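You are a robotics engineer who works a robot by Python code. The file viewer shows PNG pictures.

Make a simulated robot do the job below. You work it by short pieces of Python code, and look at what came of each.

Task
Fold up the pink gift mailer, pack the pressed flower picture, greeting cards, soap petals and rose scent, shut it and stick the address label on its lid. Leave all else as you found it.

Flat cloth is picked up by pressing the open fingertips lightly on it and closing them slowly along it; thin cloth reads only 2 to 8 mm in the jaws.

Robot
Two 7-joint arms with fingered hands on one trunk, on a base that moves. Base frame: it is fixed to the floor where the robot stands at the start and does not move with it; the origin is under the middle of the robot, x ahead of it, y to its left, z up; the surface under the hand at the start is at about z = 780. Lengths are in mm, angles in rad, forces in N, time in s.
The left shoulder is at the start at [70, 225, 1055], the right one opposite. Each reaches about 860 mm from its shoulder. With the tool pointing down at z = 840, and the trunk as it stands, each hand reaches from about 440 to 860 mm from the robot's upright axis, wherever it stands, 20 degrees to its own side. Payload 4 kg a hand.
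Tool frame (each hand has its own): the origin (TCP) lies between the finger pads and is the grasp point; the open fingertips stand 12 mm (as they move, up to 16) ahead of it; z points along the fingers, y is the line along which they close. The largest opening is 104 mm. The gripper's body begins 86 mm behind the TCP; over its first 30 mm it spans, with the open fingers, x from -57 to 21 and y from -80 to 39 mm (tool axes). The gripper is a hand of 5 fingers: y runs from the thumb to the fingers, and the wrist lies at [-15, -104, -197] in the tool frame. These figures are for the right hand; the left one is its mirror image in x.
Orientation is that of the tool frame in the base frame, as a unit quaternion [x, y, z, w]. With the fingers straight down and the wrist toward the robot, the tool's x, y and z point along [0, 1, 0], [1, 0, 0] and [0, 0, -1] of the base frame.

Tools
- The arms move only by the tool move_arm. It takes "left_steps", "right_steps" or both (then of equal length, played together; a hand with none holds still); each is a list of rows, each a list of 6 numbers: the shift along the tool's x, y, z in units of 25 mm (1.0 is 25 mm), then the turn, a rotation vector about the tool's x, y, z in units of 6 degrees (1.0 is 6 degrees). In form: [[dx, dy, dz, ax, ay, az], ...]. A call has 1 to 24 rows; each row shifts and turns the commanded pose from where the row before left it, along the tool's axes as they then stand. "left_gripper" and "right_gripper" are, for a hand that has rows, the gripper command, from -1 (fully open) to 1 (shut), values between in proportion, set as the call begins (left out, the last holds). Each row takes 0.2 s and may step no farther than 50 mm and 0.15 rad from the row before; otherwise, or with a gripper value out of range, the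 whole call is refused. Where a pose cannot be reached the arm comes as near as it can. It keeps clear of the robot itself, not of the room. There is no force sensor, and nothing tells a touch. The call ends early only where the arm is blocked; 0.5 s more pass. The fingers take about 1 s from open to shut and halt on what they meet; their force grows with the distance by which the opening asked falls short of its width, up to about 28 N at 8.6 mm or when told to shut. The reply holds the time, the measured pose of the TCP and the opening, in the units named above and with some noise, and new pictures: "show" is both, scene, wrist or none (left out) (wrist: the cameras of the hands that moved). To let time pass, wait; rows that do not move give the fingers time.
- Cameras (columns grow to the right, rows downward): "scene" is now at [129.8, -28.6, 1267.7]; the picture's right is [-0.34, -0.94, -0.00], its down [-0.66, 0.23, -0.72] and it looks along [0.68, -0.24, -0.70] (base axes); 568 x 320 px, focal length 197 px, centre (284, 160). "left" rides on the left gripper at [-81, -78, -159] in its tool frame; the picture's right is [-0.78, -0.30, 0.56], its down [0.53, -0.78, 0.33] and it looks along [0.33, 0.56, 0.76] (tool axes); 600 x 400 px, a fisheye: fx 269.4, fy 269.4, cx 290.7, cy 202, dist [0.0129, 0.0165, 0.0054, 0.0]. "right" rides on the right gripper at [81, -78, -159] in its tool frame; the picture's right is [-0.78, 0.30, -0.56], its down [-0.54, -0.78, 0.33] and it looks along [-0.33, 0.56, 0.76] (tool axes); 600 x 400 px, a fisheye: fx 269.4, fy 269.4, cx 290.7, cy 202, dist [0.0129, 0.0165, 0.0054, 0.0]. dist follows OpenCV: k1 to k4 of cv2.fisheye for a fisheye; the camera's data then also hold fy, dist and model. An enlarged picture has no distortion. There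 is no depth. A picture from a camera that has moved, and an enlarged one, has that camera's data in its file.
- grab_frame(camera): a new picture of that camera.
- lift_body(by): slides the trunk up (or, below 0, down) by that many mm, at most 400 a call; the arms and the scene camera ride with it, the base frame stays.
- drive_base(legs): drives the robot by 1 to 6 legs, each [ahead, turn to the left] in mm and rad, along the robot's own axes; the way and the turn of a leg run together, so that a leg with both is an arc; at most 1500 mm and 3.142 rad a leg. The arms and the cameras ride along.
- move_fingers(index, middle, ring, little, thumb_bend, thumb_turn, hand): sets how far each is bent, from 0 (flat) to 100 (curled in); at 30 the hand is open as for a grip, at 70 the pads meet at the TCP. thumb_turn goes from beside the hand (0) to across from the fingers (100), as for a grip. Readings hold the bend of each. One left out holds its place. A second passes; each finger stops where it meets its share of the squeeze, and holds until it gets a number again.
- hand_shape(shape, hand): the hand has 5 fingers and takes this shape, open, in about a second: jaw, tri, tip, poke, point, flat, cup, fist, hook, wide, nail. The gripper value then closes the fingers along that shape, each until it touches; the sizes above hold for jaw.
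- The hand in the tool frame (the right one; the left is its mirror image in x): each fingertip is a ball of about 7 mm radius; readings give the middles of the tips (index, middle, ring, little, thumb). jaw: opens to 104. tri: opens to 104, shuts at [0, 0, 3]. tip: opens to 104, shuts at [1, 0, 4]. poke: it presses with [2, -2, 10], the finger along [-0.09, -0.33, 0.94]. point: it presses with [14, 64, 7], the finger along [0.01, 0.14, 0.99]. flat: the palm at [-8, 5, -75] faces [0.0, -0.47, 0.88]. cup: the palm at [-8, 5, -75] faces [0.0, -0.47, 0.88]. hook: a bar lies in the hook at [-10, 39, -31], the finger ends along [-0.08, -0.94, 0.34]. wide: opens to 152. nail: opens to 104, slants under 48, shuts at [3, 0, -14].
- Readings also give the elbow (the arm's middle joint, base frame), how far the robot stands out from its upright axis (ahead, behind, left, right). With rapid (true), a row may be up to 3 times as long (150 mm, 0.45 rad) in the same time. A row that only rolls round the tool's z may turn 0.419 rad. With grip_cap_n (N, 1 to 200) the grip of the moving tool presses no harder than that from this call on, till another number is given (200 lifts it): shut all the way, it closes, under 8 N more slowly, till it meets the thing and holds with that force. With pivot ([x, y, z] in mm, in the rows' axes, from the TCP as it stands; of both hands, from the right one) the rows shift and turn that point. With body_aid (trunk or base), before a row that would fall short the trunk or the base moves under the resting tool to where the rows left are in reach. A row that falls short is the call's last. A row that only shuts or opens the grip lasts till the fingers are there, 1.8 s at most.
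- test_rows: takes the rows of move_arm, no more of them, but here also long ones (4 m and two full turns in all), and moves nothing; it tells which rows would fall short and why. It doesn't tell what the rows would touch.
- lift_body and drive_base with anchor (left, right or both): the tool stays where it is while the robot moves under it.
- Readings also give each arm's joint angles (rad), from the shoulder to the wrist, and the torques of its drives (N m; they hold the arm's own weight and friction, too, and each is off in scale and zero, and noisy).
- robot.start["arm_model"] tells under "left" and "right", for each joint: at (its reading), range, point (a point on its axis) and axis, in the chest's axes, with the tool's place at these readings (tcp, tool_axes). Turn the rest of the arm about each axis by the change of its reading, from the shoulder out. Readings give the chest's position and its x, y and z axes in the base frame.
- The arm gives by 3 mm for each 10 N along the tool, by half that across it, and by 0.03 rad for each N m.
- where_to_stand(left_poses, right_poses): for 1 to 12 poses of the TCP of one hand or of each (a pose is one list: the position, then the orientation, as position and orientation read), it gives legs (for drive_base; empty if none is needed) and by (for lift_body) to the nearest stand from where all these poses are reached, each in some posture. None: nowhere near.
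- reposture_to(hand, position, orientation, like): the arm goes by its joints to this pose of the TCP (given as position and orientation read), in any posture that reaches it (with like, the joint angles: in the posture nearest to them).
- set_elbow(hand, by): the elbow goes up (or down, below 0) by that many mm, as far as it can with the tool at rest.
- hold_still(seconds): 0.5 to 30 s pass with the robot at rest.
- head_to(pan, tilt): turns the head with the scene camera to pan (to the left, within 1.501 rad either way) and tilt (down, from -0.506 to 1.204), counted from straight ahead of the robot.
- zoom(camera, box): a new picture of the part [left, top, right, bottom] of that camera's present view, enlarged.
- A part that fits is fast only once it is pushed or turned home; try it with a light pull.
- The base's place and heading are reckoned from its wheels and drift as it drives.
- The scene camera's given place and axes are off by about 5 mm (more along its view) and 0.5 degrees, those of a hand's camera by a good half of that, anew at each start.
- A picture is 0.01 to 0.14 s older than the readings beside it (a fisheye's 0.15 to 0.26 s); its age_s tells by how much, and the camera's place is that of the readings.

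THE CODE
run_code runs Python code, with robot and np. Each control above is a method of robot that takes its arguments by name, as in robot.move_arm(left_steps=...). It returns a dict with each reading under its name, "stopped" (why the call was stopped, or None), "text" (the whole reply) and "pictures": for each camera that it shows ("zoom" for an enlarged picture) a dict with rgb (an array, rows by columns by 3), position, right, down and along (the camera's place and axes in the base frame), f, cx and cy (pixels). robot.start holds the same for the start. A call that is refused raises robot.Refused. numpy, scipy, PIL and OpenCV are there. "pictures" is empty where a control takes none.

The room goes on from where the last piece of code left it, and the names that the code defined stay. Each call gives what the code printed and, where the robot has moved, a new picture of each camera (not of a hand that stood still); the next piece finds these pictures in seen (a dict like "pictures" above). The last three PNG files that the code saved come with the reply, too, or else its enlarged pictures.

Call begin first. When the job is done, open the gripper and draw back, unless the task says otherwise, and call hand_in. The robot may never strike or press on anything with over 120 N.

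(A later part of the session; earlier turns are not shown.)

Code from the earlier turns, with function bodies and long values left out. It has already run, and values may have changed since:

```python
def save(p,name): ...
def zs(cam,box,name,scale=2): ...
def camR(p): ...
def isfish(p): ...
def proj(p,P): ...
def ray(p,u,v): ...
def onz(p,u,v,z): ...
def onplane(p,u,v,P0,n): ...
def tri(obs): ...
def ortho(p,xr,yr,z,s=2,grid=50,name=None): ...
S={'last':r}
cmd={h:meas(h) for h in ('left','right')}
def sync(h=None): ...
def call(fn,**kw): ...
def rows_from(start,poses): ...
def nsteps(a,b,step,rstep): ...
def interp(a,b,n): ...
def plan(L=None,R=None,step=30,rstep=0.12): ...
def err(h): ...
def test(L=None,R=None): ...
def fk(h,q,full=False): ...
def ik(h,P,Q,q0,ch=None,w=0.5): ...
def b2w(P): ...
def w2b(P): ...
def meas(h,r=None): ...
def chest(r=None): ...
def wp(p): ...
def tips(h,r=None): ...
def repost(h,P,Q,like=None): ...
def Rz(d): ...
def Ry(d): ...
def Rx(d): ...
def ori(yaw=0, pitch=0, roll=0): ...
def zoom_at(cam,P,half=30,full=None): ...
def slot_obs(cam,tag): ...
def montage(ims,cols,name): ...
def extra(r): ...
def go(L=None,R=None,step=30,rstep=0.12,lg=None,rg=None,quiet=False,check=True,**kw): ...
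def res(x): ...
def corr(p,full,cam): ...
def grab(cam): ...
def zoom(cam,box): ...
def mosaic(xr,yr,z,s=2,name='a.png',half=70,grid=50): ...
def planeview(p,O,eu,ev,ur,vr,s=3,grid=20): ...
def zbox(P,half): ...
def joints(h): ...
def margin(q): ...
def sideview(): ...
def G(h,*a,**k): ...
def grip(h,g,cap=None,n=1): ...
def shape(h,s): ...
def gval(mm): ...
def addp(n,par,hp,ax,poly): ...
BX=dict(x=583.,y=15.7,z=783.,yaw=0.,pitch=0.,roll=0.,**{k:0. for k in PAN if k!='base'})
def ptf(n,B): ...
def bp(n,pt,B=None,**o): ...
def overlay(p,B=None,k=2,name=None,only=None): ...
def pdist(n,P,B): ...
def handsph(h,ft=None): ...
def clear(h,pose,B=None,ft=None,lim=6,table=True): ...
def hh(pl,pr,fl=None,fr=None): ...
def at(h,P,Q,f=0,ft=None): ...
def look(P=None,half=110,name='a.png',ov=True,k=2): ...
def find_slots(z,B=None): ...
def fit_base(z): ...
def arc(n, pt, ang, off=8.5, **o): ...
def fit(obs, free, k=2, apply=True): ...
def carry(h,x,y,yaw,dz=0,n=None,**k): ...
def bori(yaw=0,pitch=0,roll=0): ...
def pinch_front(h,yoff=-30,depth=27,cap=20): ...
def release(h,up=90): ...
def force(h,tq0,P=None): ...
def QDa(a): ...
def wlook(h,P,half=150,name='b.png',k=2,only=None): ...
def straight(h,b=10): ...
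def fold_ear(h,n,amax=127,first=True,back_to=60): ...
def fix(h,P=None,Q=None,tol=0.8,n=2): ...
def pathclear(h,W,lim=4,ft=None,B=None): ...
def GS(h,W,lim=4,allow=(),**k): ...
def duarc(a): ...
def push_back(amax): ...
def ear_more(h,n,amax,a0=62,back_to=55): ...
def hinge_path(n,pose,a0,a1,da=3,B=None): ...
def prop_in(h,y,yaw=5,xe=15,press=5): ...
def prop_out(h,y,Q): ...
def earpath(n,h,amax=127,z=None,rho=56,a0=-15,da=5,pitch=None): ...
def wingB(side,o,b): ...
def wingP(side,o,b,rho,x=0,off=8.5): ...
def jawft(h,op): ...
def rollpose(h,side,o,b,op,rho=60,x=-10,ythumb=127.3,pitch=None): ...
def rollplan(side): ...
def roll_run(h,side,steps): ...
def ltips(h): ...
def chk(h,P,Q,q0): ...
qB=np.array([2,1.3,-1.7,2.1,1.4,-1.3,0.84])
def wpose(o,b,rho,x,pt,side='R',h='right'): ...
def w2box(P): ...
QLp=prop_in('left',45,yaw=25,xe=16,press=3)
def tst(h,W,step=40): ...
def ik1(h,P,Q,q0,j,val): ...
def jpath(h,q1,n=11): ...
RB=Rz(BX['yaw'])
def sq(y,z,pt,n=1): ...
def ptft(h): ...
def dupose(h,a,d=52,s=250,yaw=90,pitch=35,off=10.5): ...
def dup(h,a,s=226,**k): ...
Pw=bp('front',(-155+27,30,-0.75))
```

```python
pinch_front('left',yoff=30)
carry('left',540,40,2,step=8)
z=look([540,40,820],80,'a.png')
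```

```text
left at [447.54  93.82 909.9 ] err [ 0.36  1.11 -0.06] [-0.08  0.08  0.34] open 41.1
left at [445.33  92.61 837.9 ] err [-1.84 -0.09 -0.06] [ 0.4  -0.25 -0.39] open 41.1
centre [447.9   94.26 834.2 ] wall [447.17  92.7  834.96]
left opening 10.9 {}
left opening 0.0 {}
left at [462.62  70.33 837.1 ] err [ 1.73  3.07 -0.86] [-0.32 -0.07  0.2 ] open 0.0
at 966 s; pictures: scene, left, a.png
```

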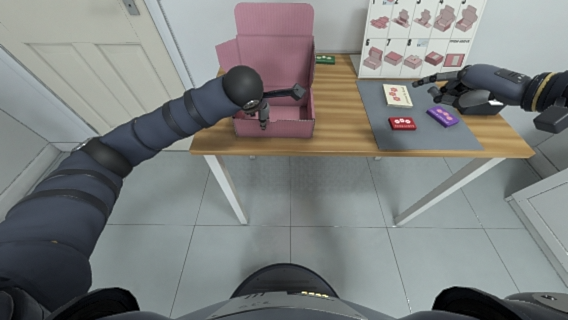

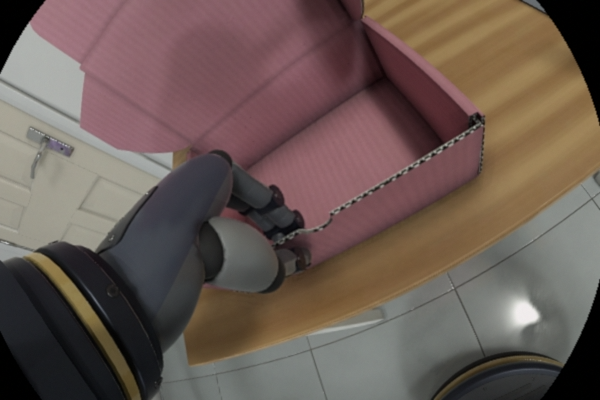

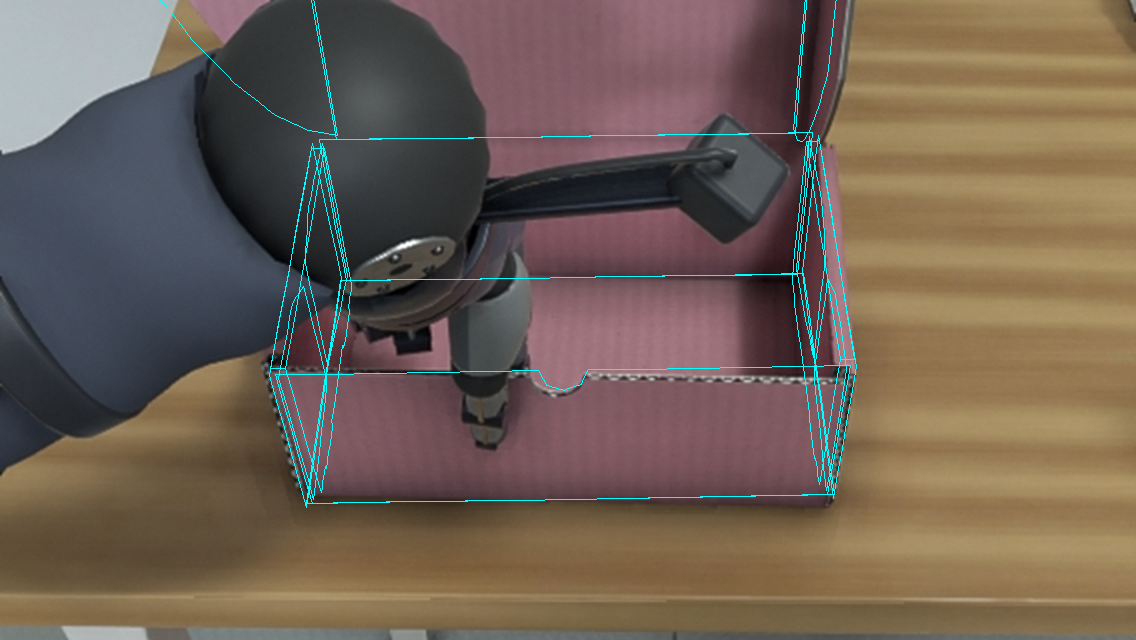

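```python
release('left')
G('left',[(np.array([430,200,960.]),ori(-20,10)),(np.array([430,330,960.]),ori(-50,25))])
BX['yaw']=-1
z=look([560,40,860],85,'a.png')
zl=wlook('left',bp('base',(40,60,100)),150,'b.png')
```

```text
left opening 12.1 {}
left opening 35.5 {}
left at [462.97  69.06 925.7 ] err [ 2.08  1.8  -2.26] [-0.26  0.02  0.2 ] open 35.5
left at [430.25 332.18 959.1 ] err [ 0.25  2.18 -0.9 ] [-0.42 -0.39  0.58] open 35.5
at 972 s; pictures: scene, left, a.png, b.png
```

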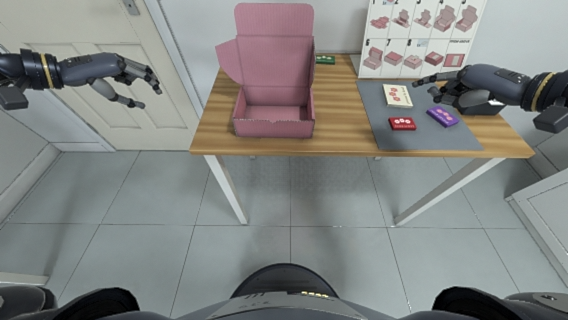

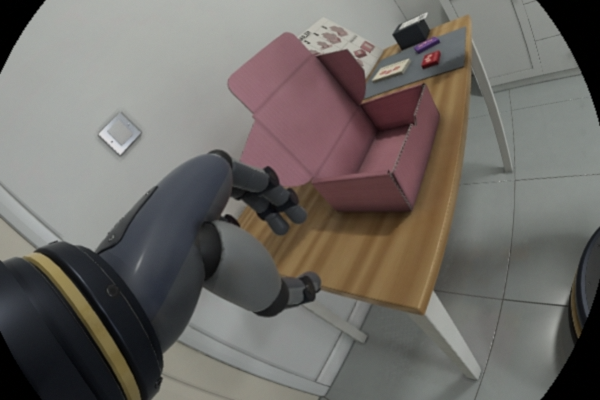

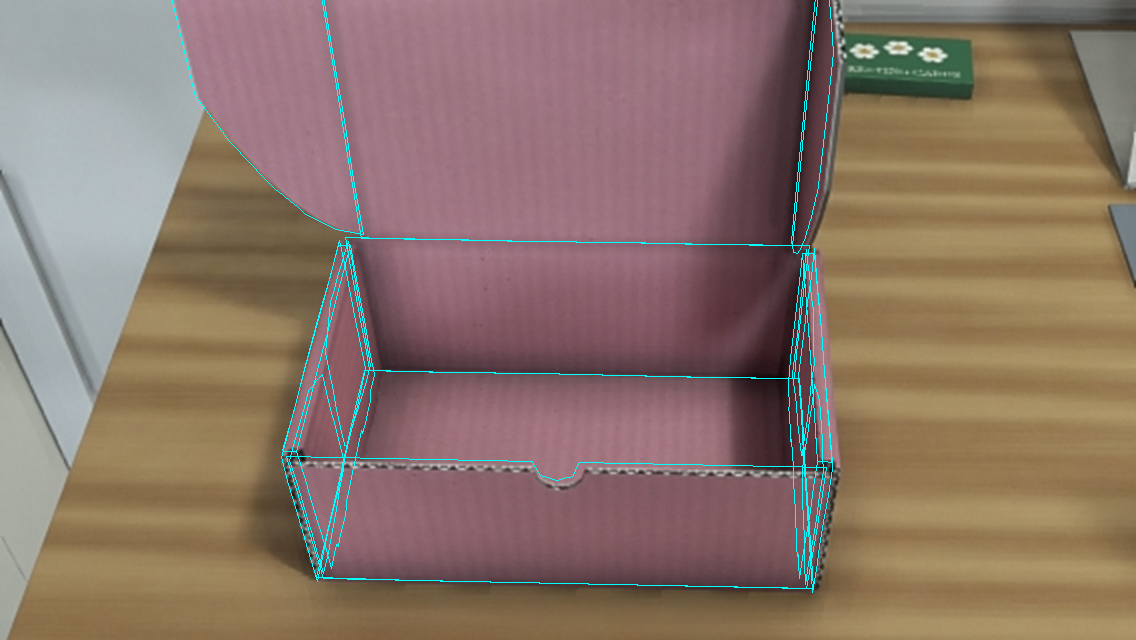

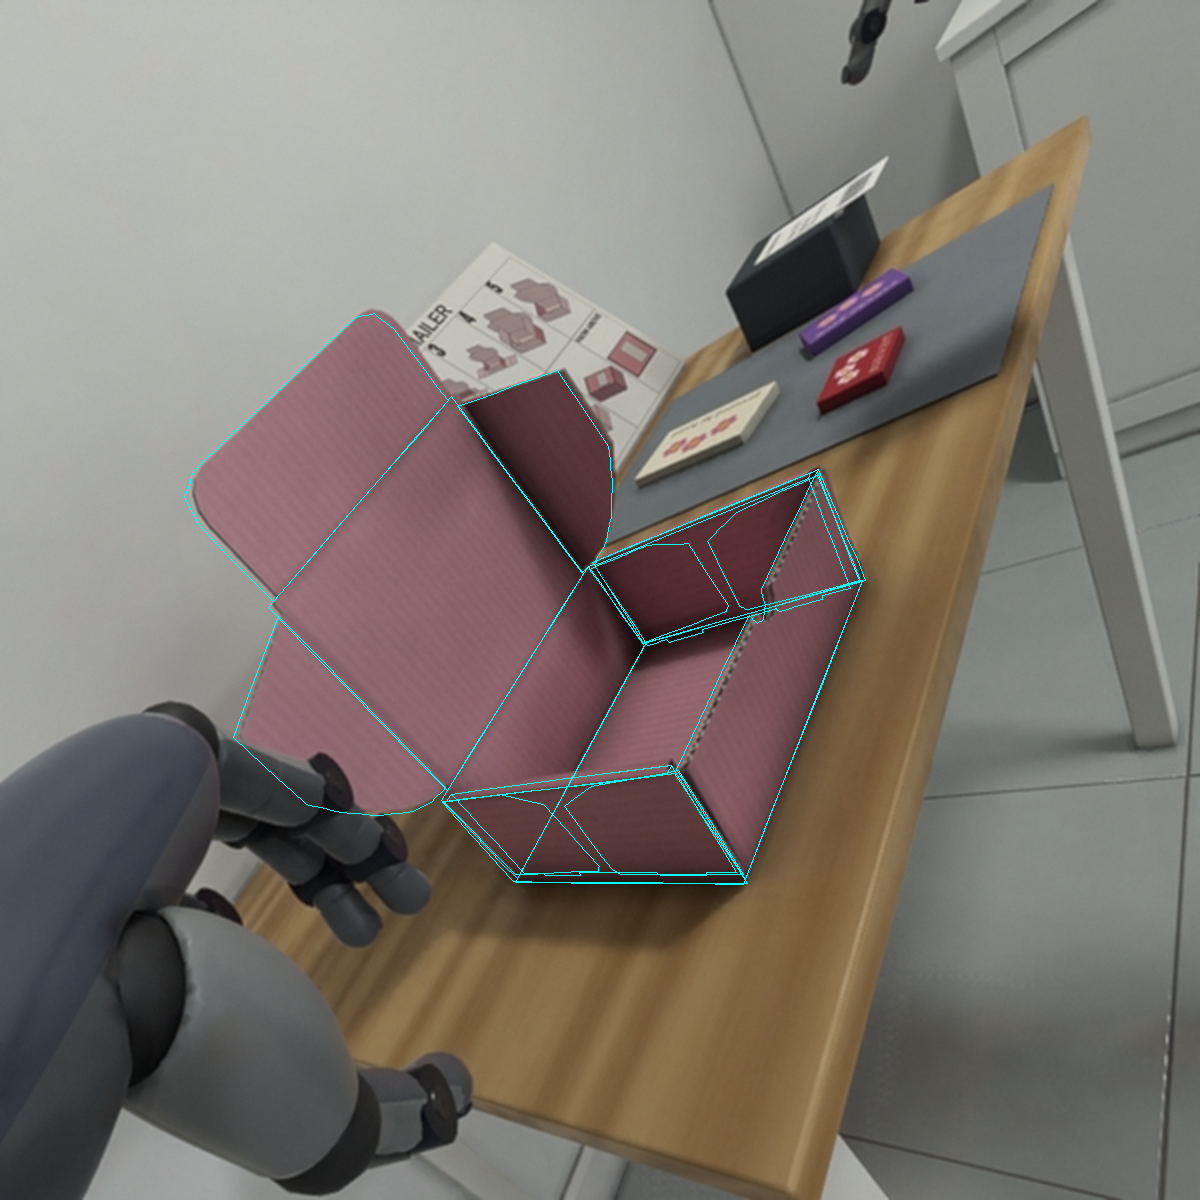

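```python
G('right',[(np.array([340,-330,980.]),ori(20,15))]); G('left',[(np.array([380,360,980.]),ori(-60,30))])
shape('left','point'); shape('right','tri')
r=call('drive_base',legs=[[110,0]]); sync(); print(b2w([*r['robot x, y, heading'][:2],0]))
z=look([560,40,860],110,'a.png')
```

```text
right at [ 340.54 -331.24  981.4 ] err [ 0.54 -1.24  1.4 ] [-0.01  0.31  0.15] open 0.2
left at [379.43 361.62 976.6 ] err [-0.57  1.62 -3.4 ] [ 0.02 -0.21  0.41] open 35.5
[18.41  2.42  0.  ]
at 979 s; pictures: scene, right, left, a.png
```

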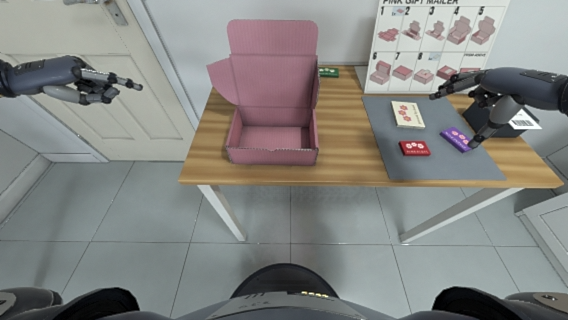

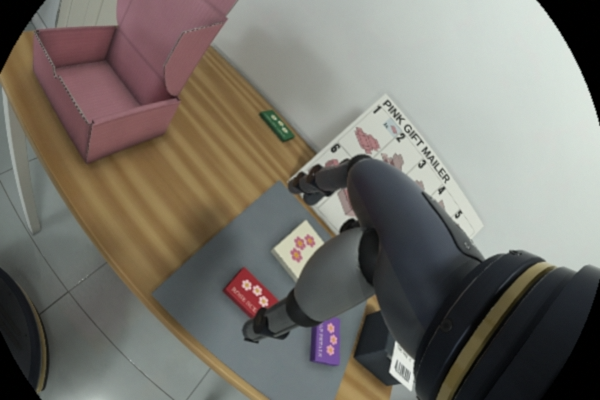

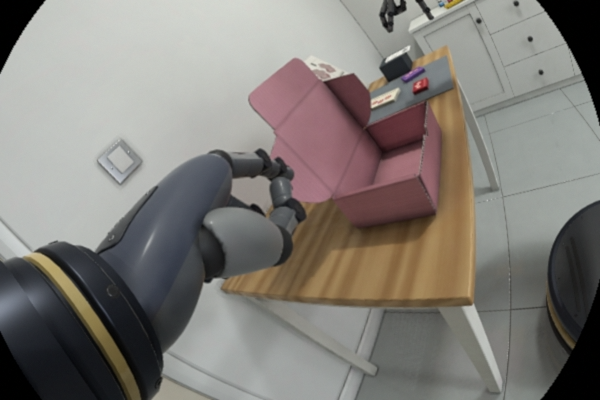

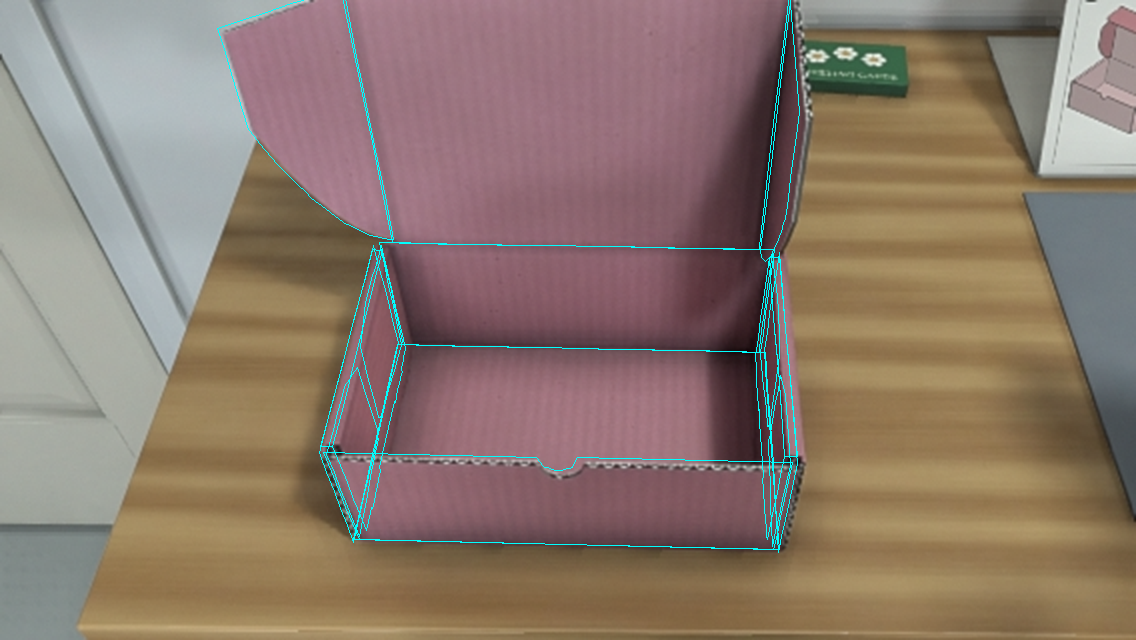

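```python
fit([(z,'front',(-155,116),(327,458)),(z,'front',(-155,-116),(798,467)),(z,'base',(-77.5,119.5),(355,540)),(z,'base',(-77.5,-119.5),(784,550)),(z,'duL',(274,176),(221,32))],['x','y','yaw','front'])
RB=Rz(BX['yaw'])
ftR=jawft('right',46); ftR[2]=[-25.5,-6.9,-54.9]; ftR[3]=[-37,-7.7,-62.3]; ftR[0,0]=8.6; ftR[1,0]=-8.6
for y,yw in ((-25,15),(-15,15),(-25,5),(-35,10)):
    print(y,yw,clear('right',(bp('base',(14,y,3)),bori(yw)),ft=ftR,lim=14))
q=joints('left')
for a in (-20,3,45,90,130):
    ps=dup('left',a); q,e=ik('left',*ps,q)
    print(a,ps[0].round(),q.round(2),round(e,1),clear('left',ps,dict(BX,duL=max(a,-5)),ft=ptft('left'),lim=8),hh(ps,(bp('base',(14,-25,3)),bori(15)),fl=ptft('left'),fr=ftR))
print(joints('right'))
```

```text
{'x': 540.3, 'y': 38.1, 'yaw': -0.7, 'front': 86.2} res [-1.  0.  1. -0.  0.  2.  1.  0. -1. -3.]
-25 15 {'base:th': -8.0, 'base:f0': -7.5, 'base:f1': -7.5, 'back:f1': 5.4, 'table:f1': -7.0}
-15 15 {'base:th': -8.0, 'base:f0': -7.5, 'base:f1': -7.5, 'back:f1': 5.4, 'table:f1': -7.0}
-25 5 {'base:th': -8.0, 'base:f0': -7.5, 'base:f1': -7.5, 'back:f0': 11.3, 'back:f1': 5.4, 'table:f1': -7.0}
-35 10 {'base:th': -8.0, 'base:f0': -7.5, 'base:f1': -7.5, 'back:f0': 12.7, 'back:f1': 5.2, 'table:f1': -7.0}
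-20 [679. 236. 895.] [ 1.45  0.35 -0.89  0.13  2.12 -1.9  -1.78] 23.4 {} (168, 'f0', 'f0')
3 [659. 243. 896.] [ 1.45  0.37 -0.96  0.13  2.19 -1.95 -1.78] 11.7 {'duL:f0': -0.5} (168, 'f0', 'f0')
45 [616. 237. 900.] [ 1.18  0.71 -0.87  0.92  2.33 -1.61 -1.43] 0.0 {'duL:f0': -0.5} (146, 'f0', 'cam')
90 [584. 205. 902.] [ 1.    0.92 -0.84  1.42  2.33 -1.18 -1.22] 0.0 {'duL:f0': -0.5} (109, 'f0', 'cam')
130 [575. 169. 901.] [ 0.94  1.05 -0.9   1.77  2.15 -0.72 -0.9 ] 0.0 {'duL:f0': -0.5} (90, 'f0', 'palm')
[ 0.37  2.35 -0.48  2.33  2.3  -0.22 -0.19]
at 979 s; pictures: none, as the robot has not moved
```

```python
r=call('drive_base',legs=[[75,0]]); sync(); print(b2w([*r['robot x, y, heading'][:2],0]),r['stands out'])
z=look([560,40,860],120,'a.png')
q=joints('left')
for a in (-20,3,45,90,130):
    ps=dup('left',a); q,e=ik('left',*ps,q); print(a,q.round(2),round(e,1))
print(meas('right')[0],joints('right'))
for pt in ((-40,-25,130),(14,-25,3)): print(chk('right',bp('base',pt),bori(15),qB))
```

```text
[93.24  3.08  0.  ] [509.0, 270.0, 614.0, 543.0]
-20 [ 1.24  0.63 -0.93  0.75  2.34 -1.77 -1.54] 0.0
3 [ 1.19  0.71 -0.91  0.9   2.37 -1.73 -1.49] 0.0
45 [ 1.02  0.94 -0.86  1.34  2.43 -1.44 -1.36] 0.0
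90 [ 0.89  1.14 -0.84  1.72  2.43 -1.04 -1.21] 0.0
130 [ 0.87  1.25 -0.93  2.03  2.22 -0.57 -0.9 ] 0.0
[ 513.56 -329.    981.5 ] [ 0.38  2.35 -0.48  2.33  2.3  -0.23 -0.19]
(array([ 1.89,  0.4 , -1.65,  2.25,  1.18, -1.46,  1.66]), np.float64(0.0))
(array([ 1.52,  0.41, -1.76,  2.08,  0.77, -1.36,  1.57]), np.float64(0.0))
at 980 s; pictures: scene, right, left, a.png
```

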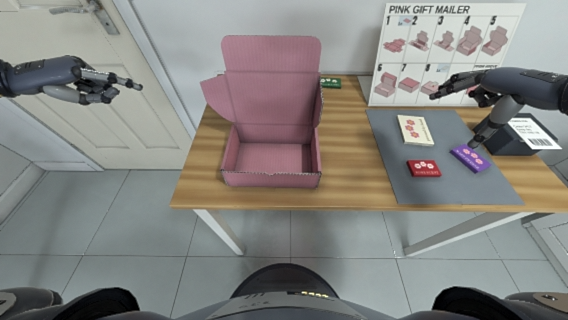

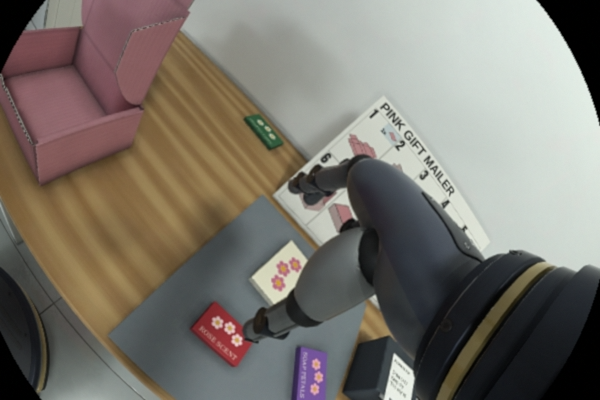

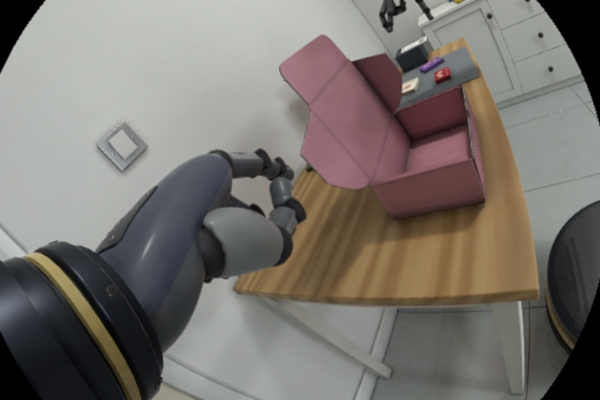

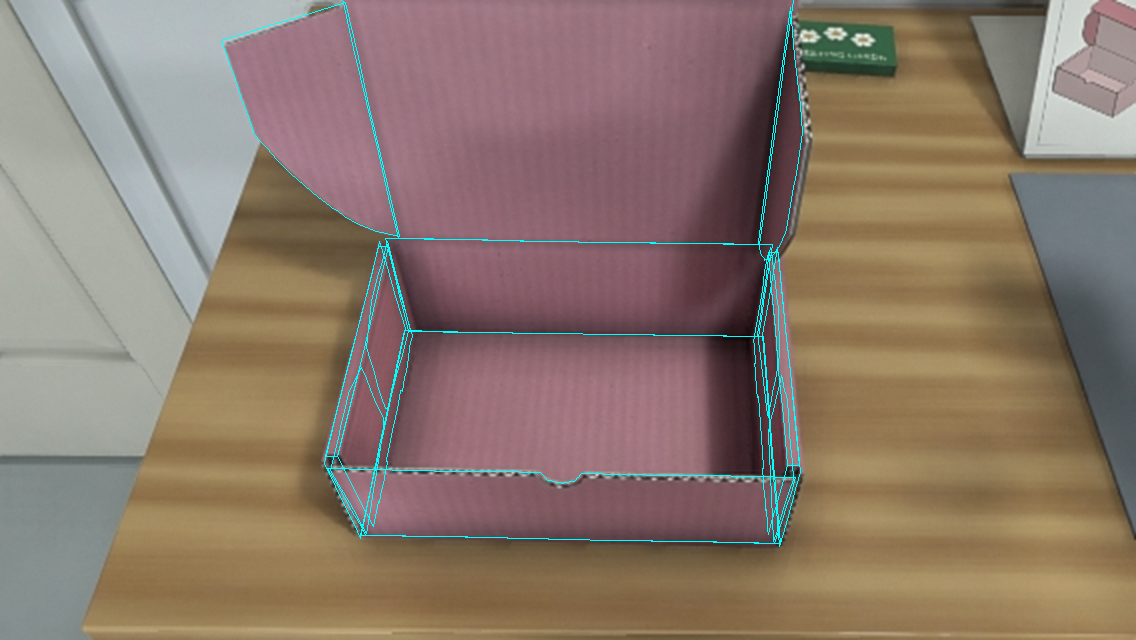

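```python
grip('right',gval(46),n=2)
W=[(np.array([490,-230,960.]),ori(35,5)),(np.array([480,-120,935.]),ori(35,0)),(np.array([485,-20,930.]),ori(25,0)),(bp('base',(-40,-25,130)),bori(15)),(bp('base',(-8,-25,105)),bori(15)),(bp('base',(14,-25,3)),bori(15))]
print(pathclear('right',W[:-1],lim=15)); tst('right',W); print(b2w(S['last']['right_elbow']))
```

```text
right opening 47.1 {}
{}
16 every row is in reach
right fingertips at the last pose, as now bent (base frame): [[746.0, 208.0, 780.0], [743.0, 191.0, 780.0], [704.0, 181.0, 839.0], [701.0, 171.0, 846.0], [684.0, 210.0, 781.0]]
[ 104.56 -466.94 1269.5 ]
at 983 s; pictures: scene, right
```

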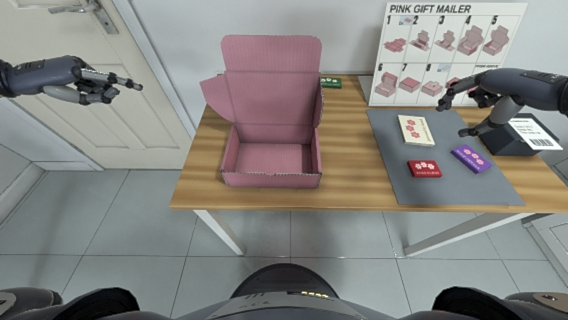

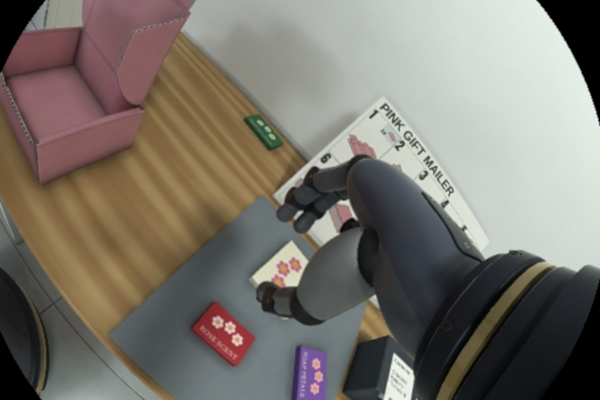

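```python
GS('right',W[:3],step=25); print(joints('right'))
QRp=prop_in('right',-25,yaw=15,xe=15,press=3); print(joints('right'))
p1=dup('left',-22); p0=(p1[0]+RB.apply([0,45,10]),p1[1])
GS('left',[(RB.apply([-60,60,20])+p0[0],p0[1]),p0],step=25); fix('left'); print(joints('left'))
GS('left',[p1],step=10); fix('left')
z=look([600,120,900],110,'a.png')
zr=wlook('right',bp('duL',(200,130)),130,'b.png',only=['duL','lid'])
```

```text
right at [488.53 -22.04 927.8 ] err [ 3.53 -2.04 -2.2 ] [ 0.01  0.36 -0.13] open 47.3
[-1.11  2.56  1.41  2.35  1.26 -1.24  1.46]
chunk 0 of 2 right hand would fall short: row 1, 2 (row 1: joint 1, 2 at its end (1 is at the shoulder); short by 19.0 mm and 0.087 rad; another posture of the arm reaches the last pose; with body_aid the robot looks for a place from which the rows are in reach)
right fingertips at the last pose, as now bent (base frame): [[698.0, 231.0, 907.0], [694.0, 214.0, 907.0], [655.0, 204.0, 966.0], [653.0, 193.0, 973.0], [635.0, 233.0, 908.0]]
Traceback (most recent call last):
  File "code74", line 5, in prop_in
    GS(h,[(bp('base',(-40,y,130)),Q)],g=gval(46),step=25); fix(h)
    ~~^^^^^^^^^^^^^^^^^^^^^^^^^^^^^^^^^^^^^^^^^^^^^^^^^^^
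  File "code59", line 20, in GS
    return G(h,W,**k)
  File "code19", line 13, in G
    return go(**{'L' if h=='left' else 'R':a[0]},**k)
  File "code12", line 12, in go
    print('chunk',i,'of',n,t[:900]); raise RuntimeError('out of reach')
                                     ^^^^^^^^^^^^^^^^^^^^^^^^^^^^^^^^^^
RuntimeError: out of reach
at 986 s; pictures: scene, right
```

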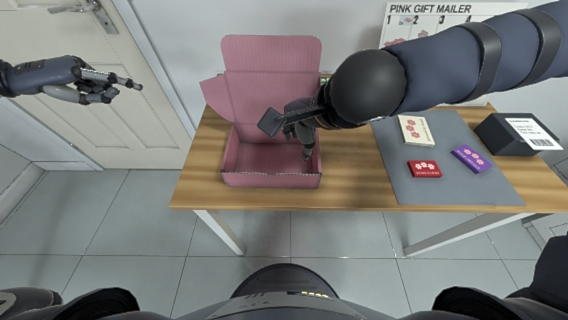

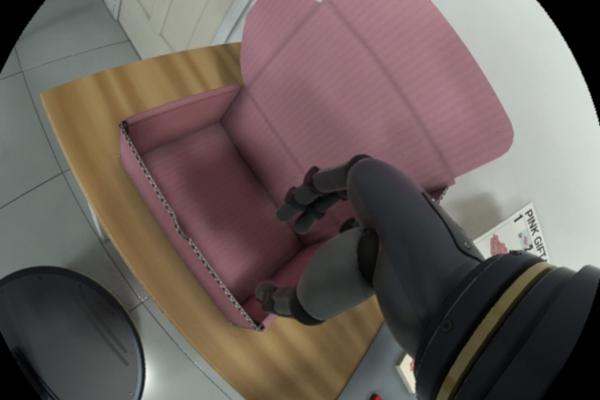

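```python
hi=(np.array([500,-320,1000.]),ori(35,5))
GS('right',[W[1],W[0],hi],step=25); print(joints('right'))
q,e=ik('right',*hi,qB); print(q.round(2),e); _=jpath('right',q,7)
```

```text
right at [ 505.45 -323.1   998.  ] err [ 5.45 -3.1  -2.  ] [-0.03  0.21  0.19] open 47.3
[-0.57  1.52  1.08  2.17  1.82 -1.28  0.01]
[ 2.12  1.63 -1.61  2.19  1.84 -1.26  0.03] 0.0021848942364238602
[ 506. -323.  999.] [ 180. -553. 1050.] {}
[ 508. -314. 1000.] [ 188. -553. 1054.] {}
[ 508. -310. 1002.] [ 191. -553. 1060.] {}
[ 507. -311. 1003.] [ 189. -553. 1066.] {}
[ 504. -316. 1004.] [ 183. -553. 1067.] {}
[ 502. -320. 1002.] [ 176. -553. 1064.] {}
[ 500. -320. 1000.] [ 173. -553. 1055.] {}
at 990 s; pictures: scene, right
```

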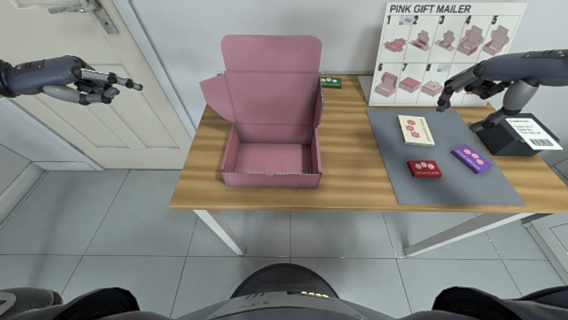

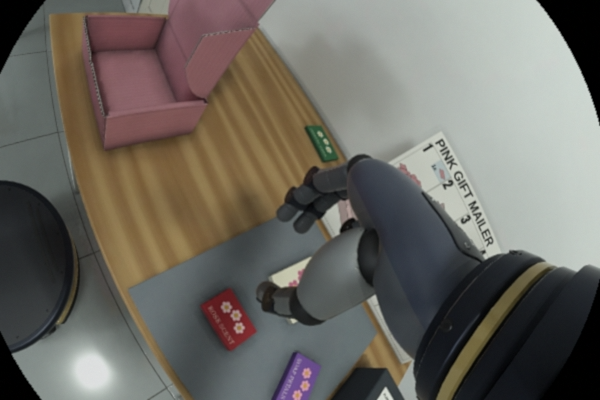

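```python
repost('right',*hi,like=q); print(joints('right'))
GS('right',W[:3],step=25); print(joints('right'))
QRp=prop_in('right',-25,yaw=15,xe=15,press=3); print(joints('right'))
p1=dup('left',-22); p0=(p1[0]+RB.apply([0,45,10]),p1[1])
GS('left',[(RB.apply([-60,60,20])+p0[0],p0[1]),p0],step=25); fix('left'); print(joints('left'))
GS('left',[p1],step=10); fix('left')
z=look([600,120,900],110,'a.png')
zr=wlook('right',bp('duL',(200,130)),130,'b.png',only=['duL','lid'])
```

```text
[-0.9   1.51  1.41  2.19  1.83 -1.27  0.03]
right at [487.13 -19.38 930.  ] err [2.13 0.62 0.  ] [ 0.23  0.28 -0.13] open 47.3
[-1.12  2.56  1.42  2.35  1.26 -1.24  1.46]
chunk 0 of 2 right hand would fall short: row 1, 2 (row 1: joint 1, 2 at its end (1 is at the shoulder); short by 19.0 mm and 0.087 rad; another posture of the arm reaches the last pose; with body_aid the robot looks for a place from which the rows are in reach)
right fingertips at the last pose, as now bent (base frame): [[695.0, 235.0, 911.0], [692.0, 217.0, 911.0], [652.0, 207.0, 970.0], [650.0, 196.0, 976.0], [632.0, 236.0, 912.0]]
Traceback (most recent call last):
  File "code74", line 5, in prop_in
    GS(h,[(bp('base',(-40,y,130)),Q)],g=gval(46),step=25); fix(h)
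    ~~^^^^^^^^^^^^^^^^^^^^^^^^^^^^^^^^^^^^^^^^^^^^^^^^^^^
  File "code59", line 20, in GS
    return G(h,W,**k)
  File "code19", line 13, in G
    return go(**{'L' if h=='left' else 'R':a[0]},**k)
  File "code12", line 12, in go
    print('chunk',i,'of',n,t[:900]); raise RuntimeError('out of reach')
                                     ^^^^^^^^^^^^^^^^^^^^^^^^^^^^^^^^^^
RuntimeError: out of reach
at 999 s; pictures: scene, right
```

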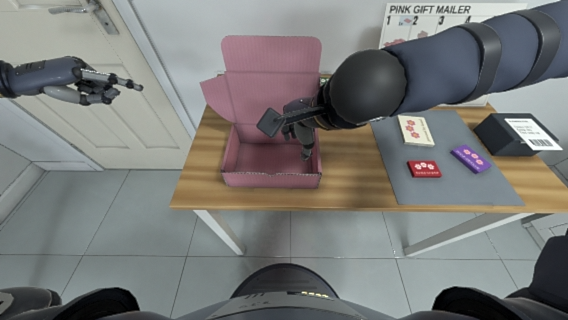

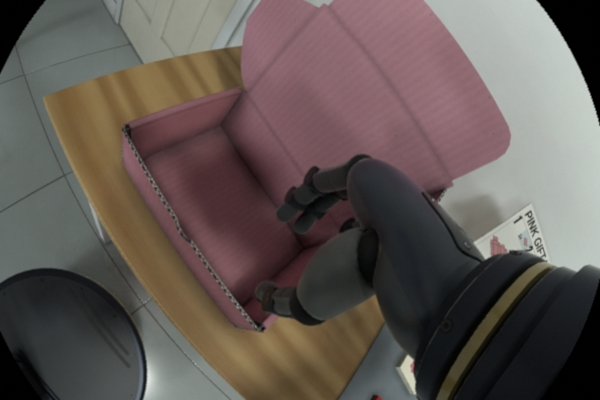

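```python
GS('right',[W[1],W[0],hi],step=25); print(joints('right'))
tg=(np.array([490,-200,1010.]),ori(30,5))
q,e=ik('right',*tg,qB); print(q.round(2),e); _=jpath('right',q,9)
```

```text
right at [ 501.66 -322.71  997.9 ] err [ 1.66 -2.71 -2.1 ] [0.59 0.28 0.14] open 47.3
[-0.57  1.5   1.09  2.18  1.83 -1.29  0.02]
[ 2.12  1.33 -1.55  2.39  1.65 -1.24  0.63] 0.0006829955819185633
[ 501. -321.  998.] [ 176. -551. 1044.] {}
[ 501. -307.  997.] [ 182. -551. 1034.] {}
[ 501. -288.  996.] [ 193. -549. 1027.] {}
[ 502. -266.  998.] [ 208. -548. 1024.] {}
[ 501. -244. 1001.] [ 224. -546. 1028.] {}
[ 499. -223. 1004.] [ 240. -543. 1039.] {}
[ 496. -208. 1006.] [ 252. -540. 1057.] {}
[ 493. -199. 1008.] [ 257. -538. 1080.] {}
[ 490. -200. 1010.] [ 254. -536. 1106.] {}
at 1002 s; pictures: scene, right
```

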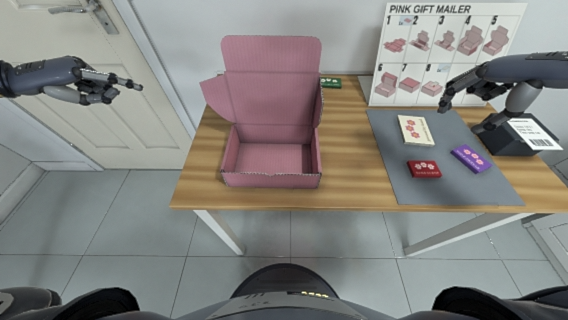

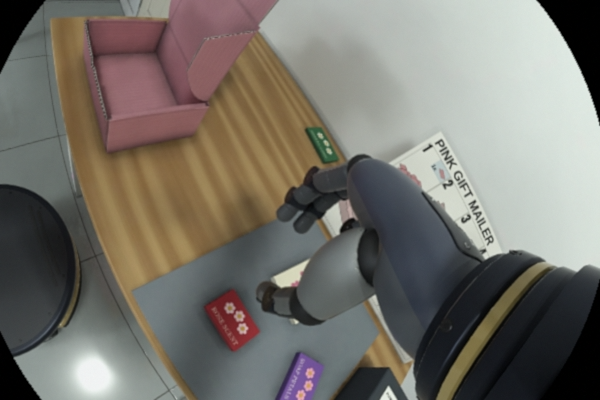

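```python
repost('right',*tg,like=q); print(joints('right'))
if joints('right')[0]>0.8:
    GS('right',W[1:3],step=25); print(joints('right'))
    QRp=prop_in('right',-25,yaw=15,xe=15,press=3); print(joints('right'))
    p1=dup('left',-22); p0=(p1[0]+RB.apply([0,45,10]),p1[1])
    GS('left',[(RB.apply([-60,60,20])+p0[0],p0[1]),p0],step=25); fix('left'); print(joints('left'))
    GS('left',[p1],step=10); fix('left')
    z=look([600,120,900],110,'a.png')
    zr=wlook('right',bp('duL',(200,130)),130,'b.png',only=['duL','lid'])
```

```text
[ 2.01  1.33 -1.45  2.4   1.63 -1.25  0.64]
right at [485.65 -23.43 929.2 ] err [ 0.65 -3.43 -0.8 ] [-0.21  0.08  0.2 ] open 47.3
[ 1.89  0.59 -1.59  2.36  1.23 -1.37  1.42]
right at [501.74  11.9  912.7 ] err [ 1.75 -1.69 -0.3 ] [-0.25 -0.26  0.11] open 47.3
right at [533.46  14.45 801.8 ] err [-0.54  1.28  0.8 ] [-0.26  0.25 -0.3 ] open 47.3
right at [554.02  14.76 794.3 ] err [-0.97  1.84  8.3 ] [0.41 0.06 0.27] open 47.3
force [  3.88   1.67 -17.66]
[ 1.64  0.39 -1.87  2.09  0.81 -1.29  1.65]
left at [681.98 282.5  899.9 ] err [ 0.64  2.07 -4.69] [ 0.12 -0.12 -0.1 ] open 0.1
[ 1.29  0.6  -0.83  0.56  2.23 -1.94 -1.6 ]
left at [681.66 236.36 894.6 ] err [0.87 0.93 0.01] [-0.3   0.28 -0.24] open 0.1
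at 1027 s; pictures: scene, right, left, a.png, b.png
```

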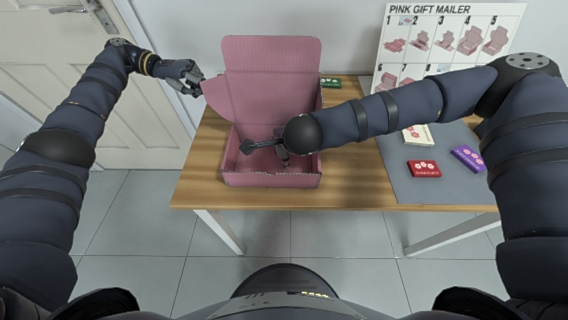

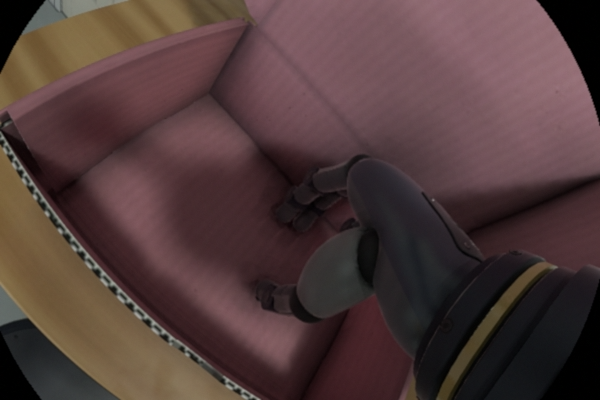

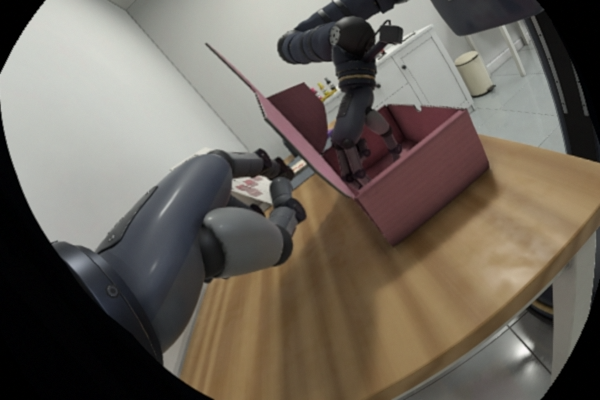

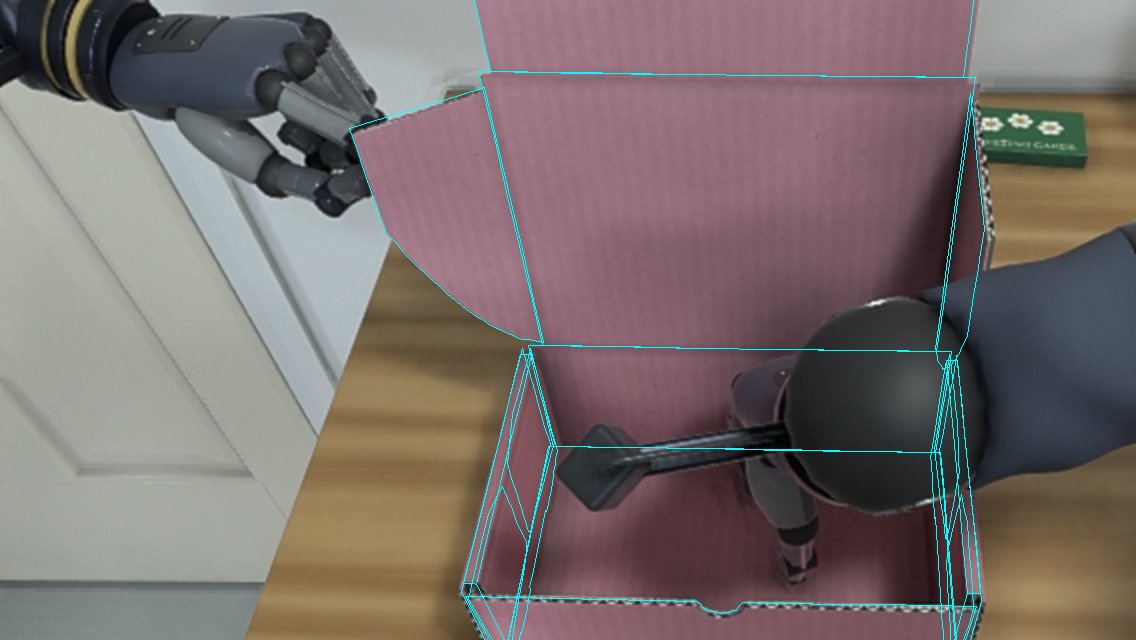

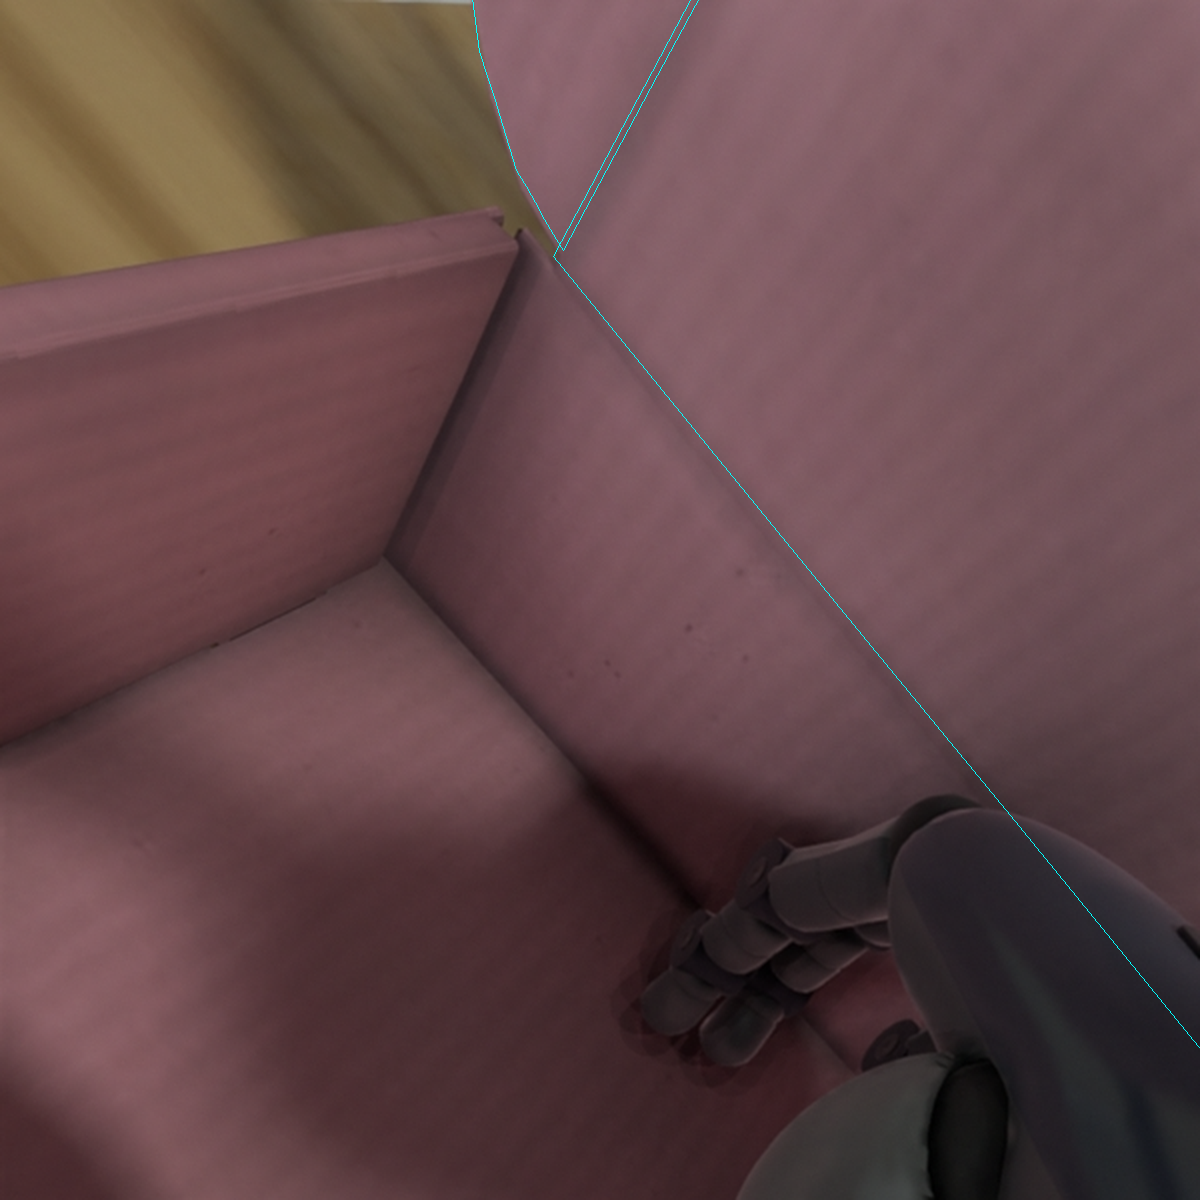

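```python
G('left',[dup('left',a) for a in range(-15,91,5)],step=6)
BX['duL']=90
z=look([600,100,900],110,'a.png')
print(clear('right',cmd['right'],dict(BX,duL=135),lim=30))
```

```text
left at [585.37 208.7  905.9 ] err [1.66 3.58 4.39] [-0.47  0.41  0.02] open 0.1
{'base:th': -7.8, 'base:f0': -6.8, 'base:f1': -7.4, 'back:f2': 22.1, 'back:f0': 15.5, 'back:f1': 5.1, 'back:f3': 26.0, 'back:palm': 21.4, 'lid:f2': 21.9, 'lid:f0': 27.5, 'lid:f1': 18.1, 'lid:f3': 25.5, 'lid:palm': 20.3, 'table:f0': -7.5}
at 1032 s; pictures: scene, right, left, a.png
```

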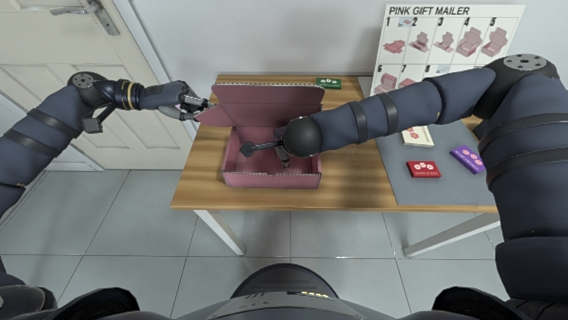

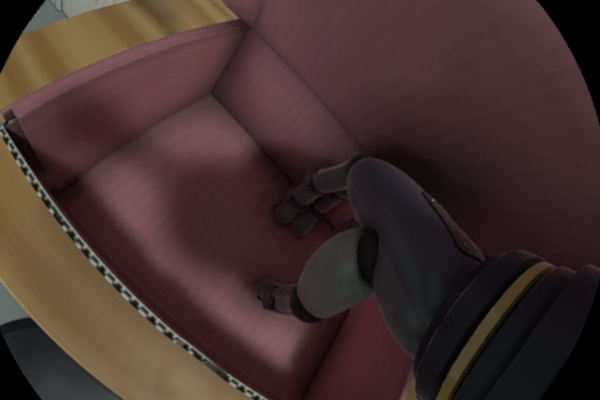

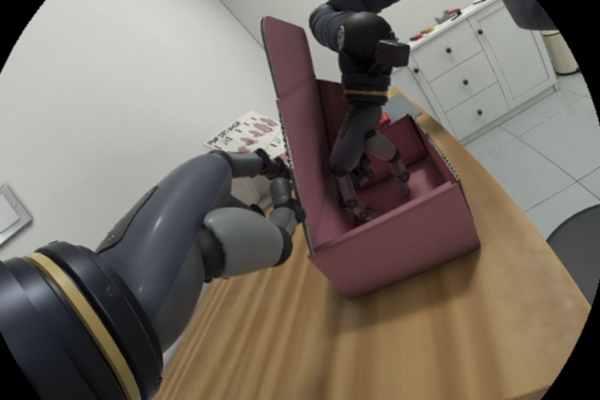

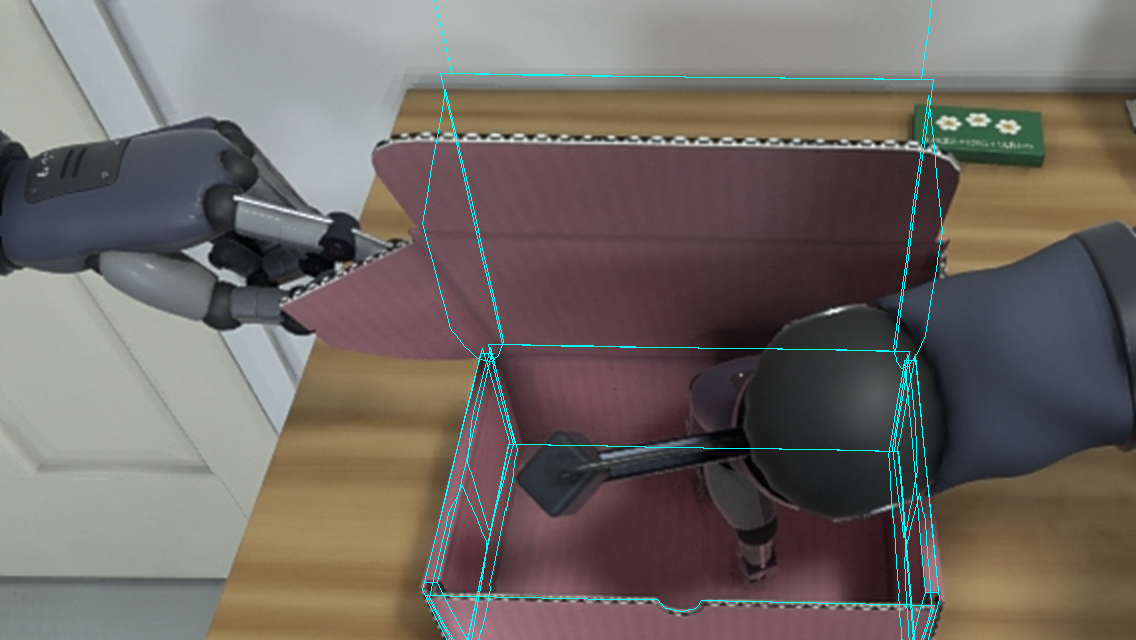

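```python
d=fit([(z,'lid',(304,-108),(948,241)),(z,'lid',(304,108),(411,231)),(z,'duL',(274,176),(281,306))],['lid','duL','back'],apply=False)
B=dict(BX,**d); R_,t_=ptf('duL',B); print('finger in flap coords',R_.T@(tips('left')[0]-t_))
G('left',[dup('left',a) for a in range(85,-16,-10)],step=8)
BX['duL']=10
z=look([600,100,900],110,'a.png')
zl=wlook('left',bp('lid',(220,0)),130,'b.png',only=['duL','lid','duR','back'])
```

```text
{'lid': -45.8, 'duL': 9.6, 'back': 136.7} res [-6. -1.  4.  2. -7. -1.]
finger in flap coords [260.28 114.58 -22.43]
left at [674.72 238.18 897.4 ] err [-0.44 -0.31  2.31] [-0.52 -0.   -0.29] open 96.0
at 1037 s; pictures: scene, left, a.png, b.png
```

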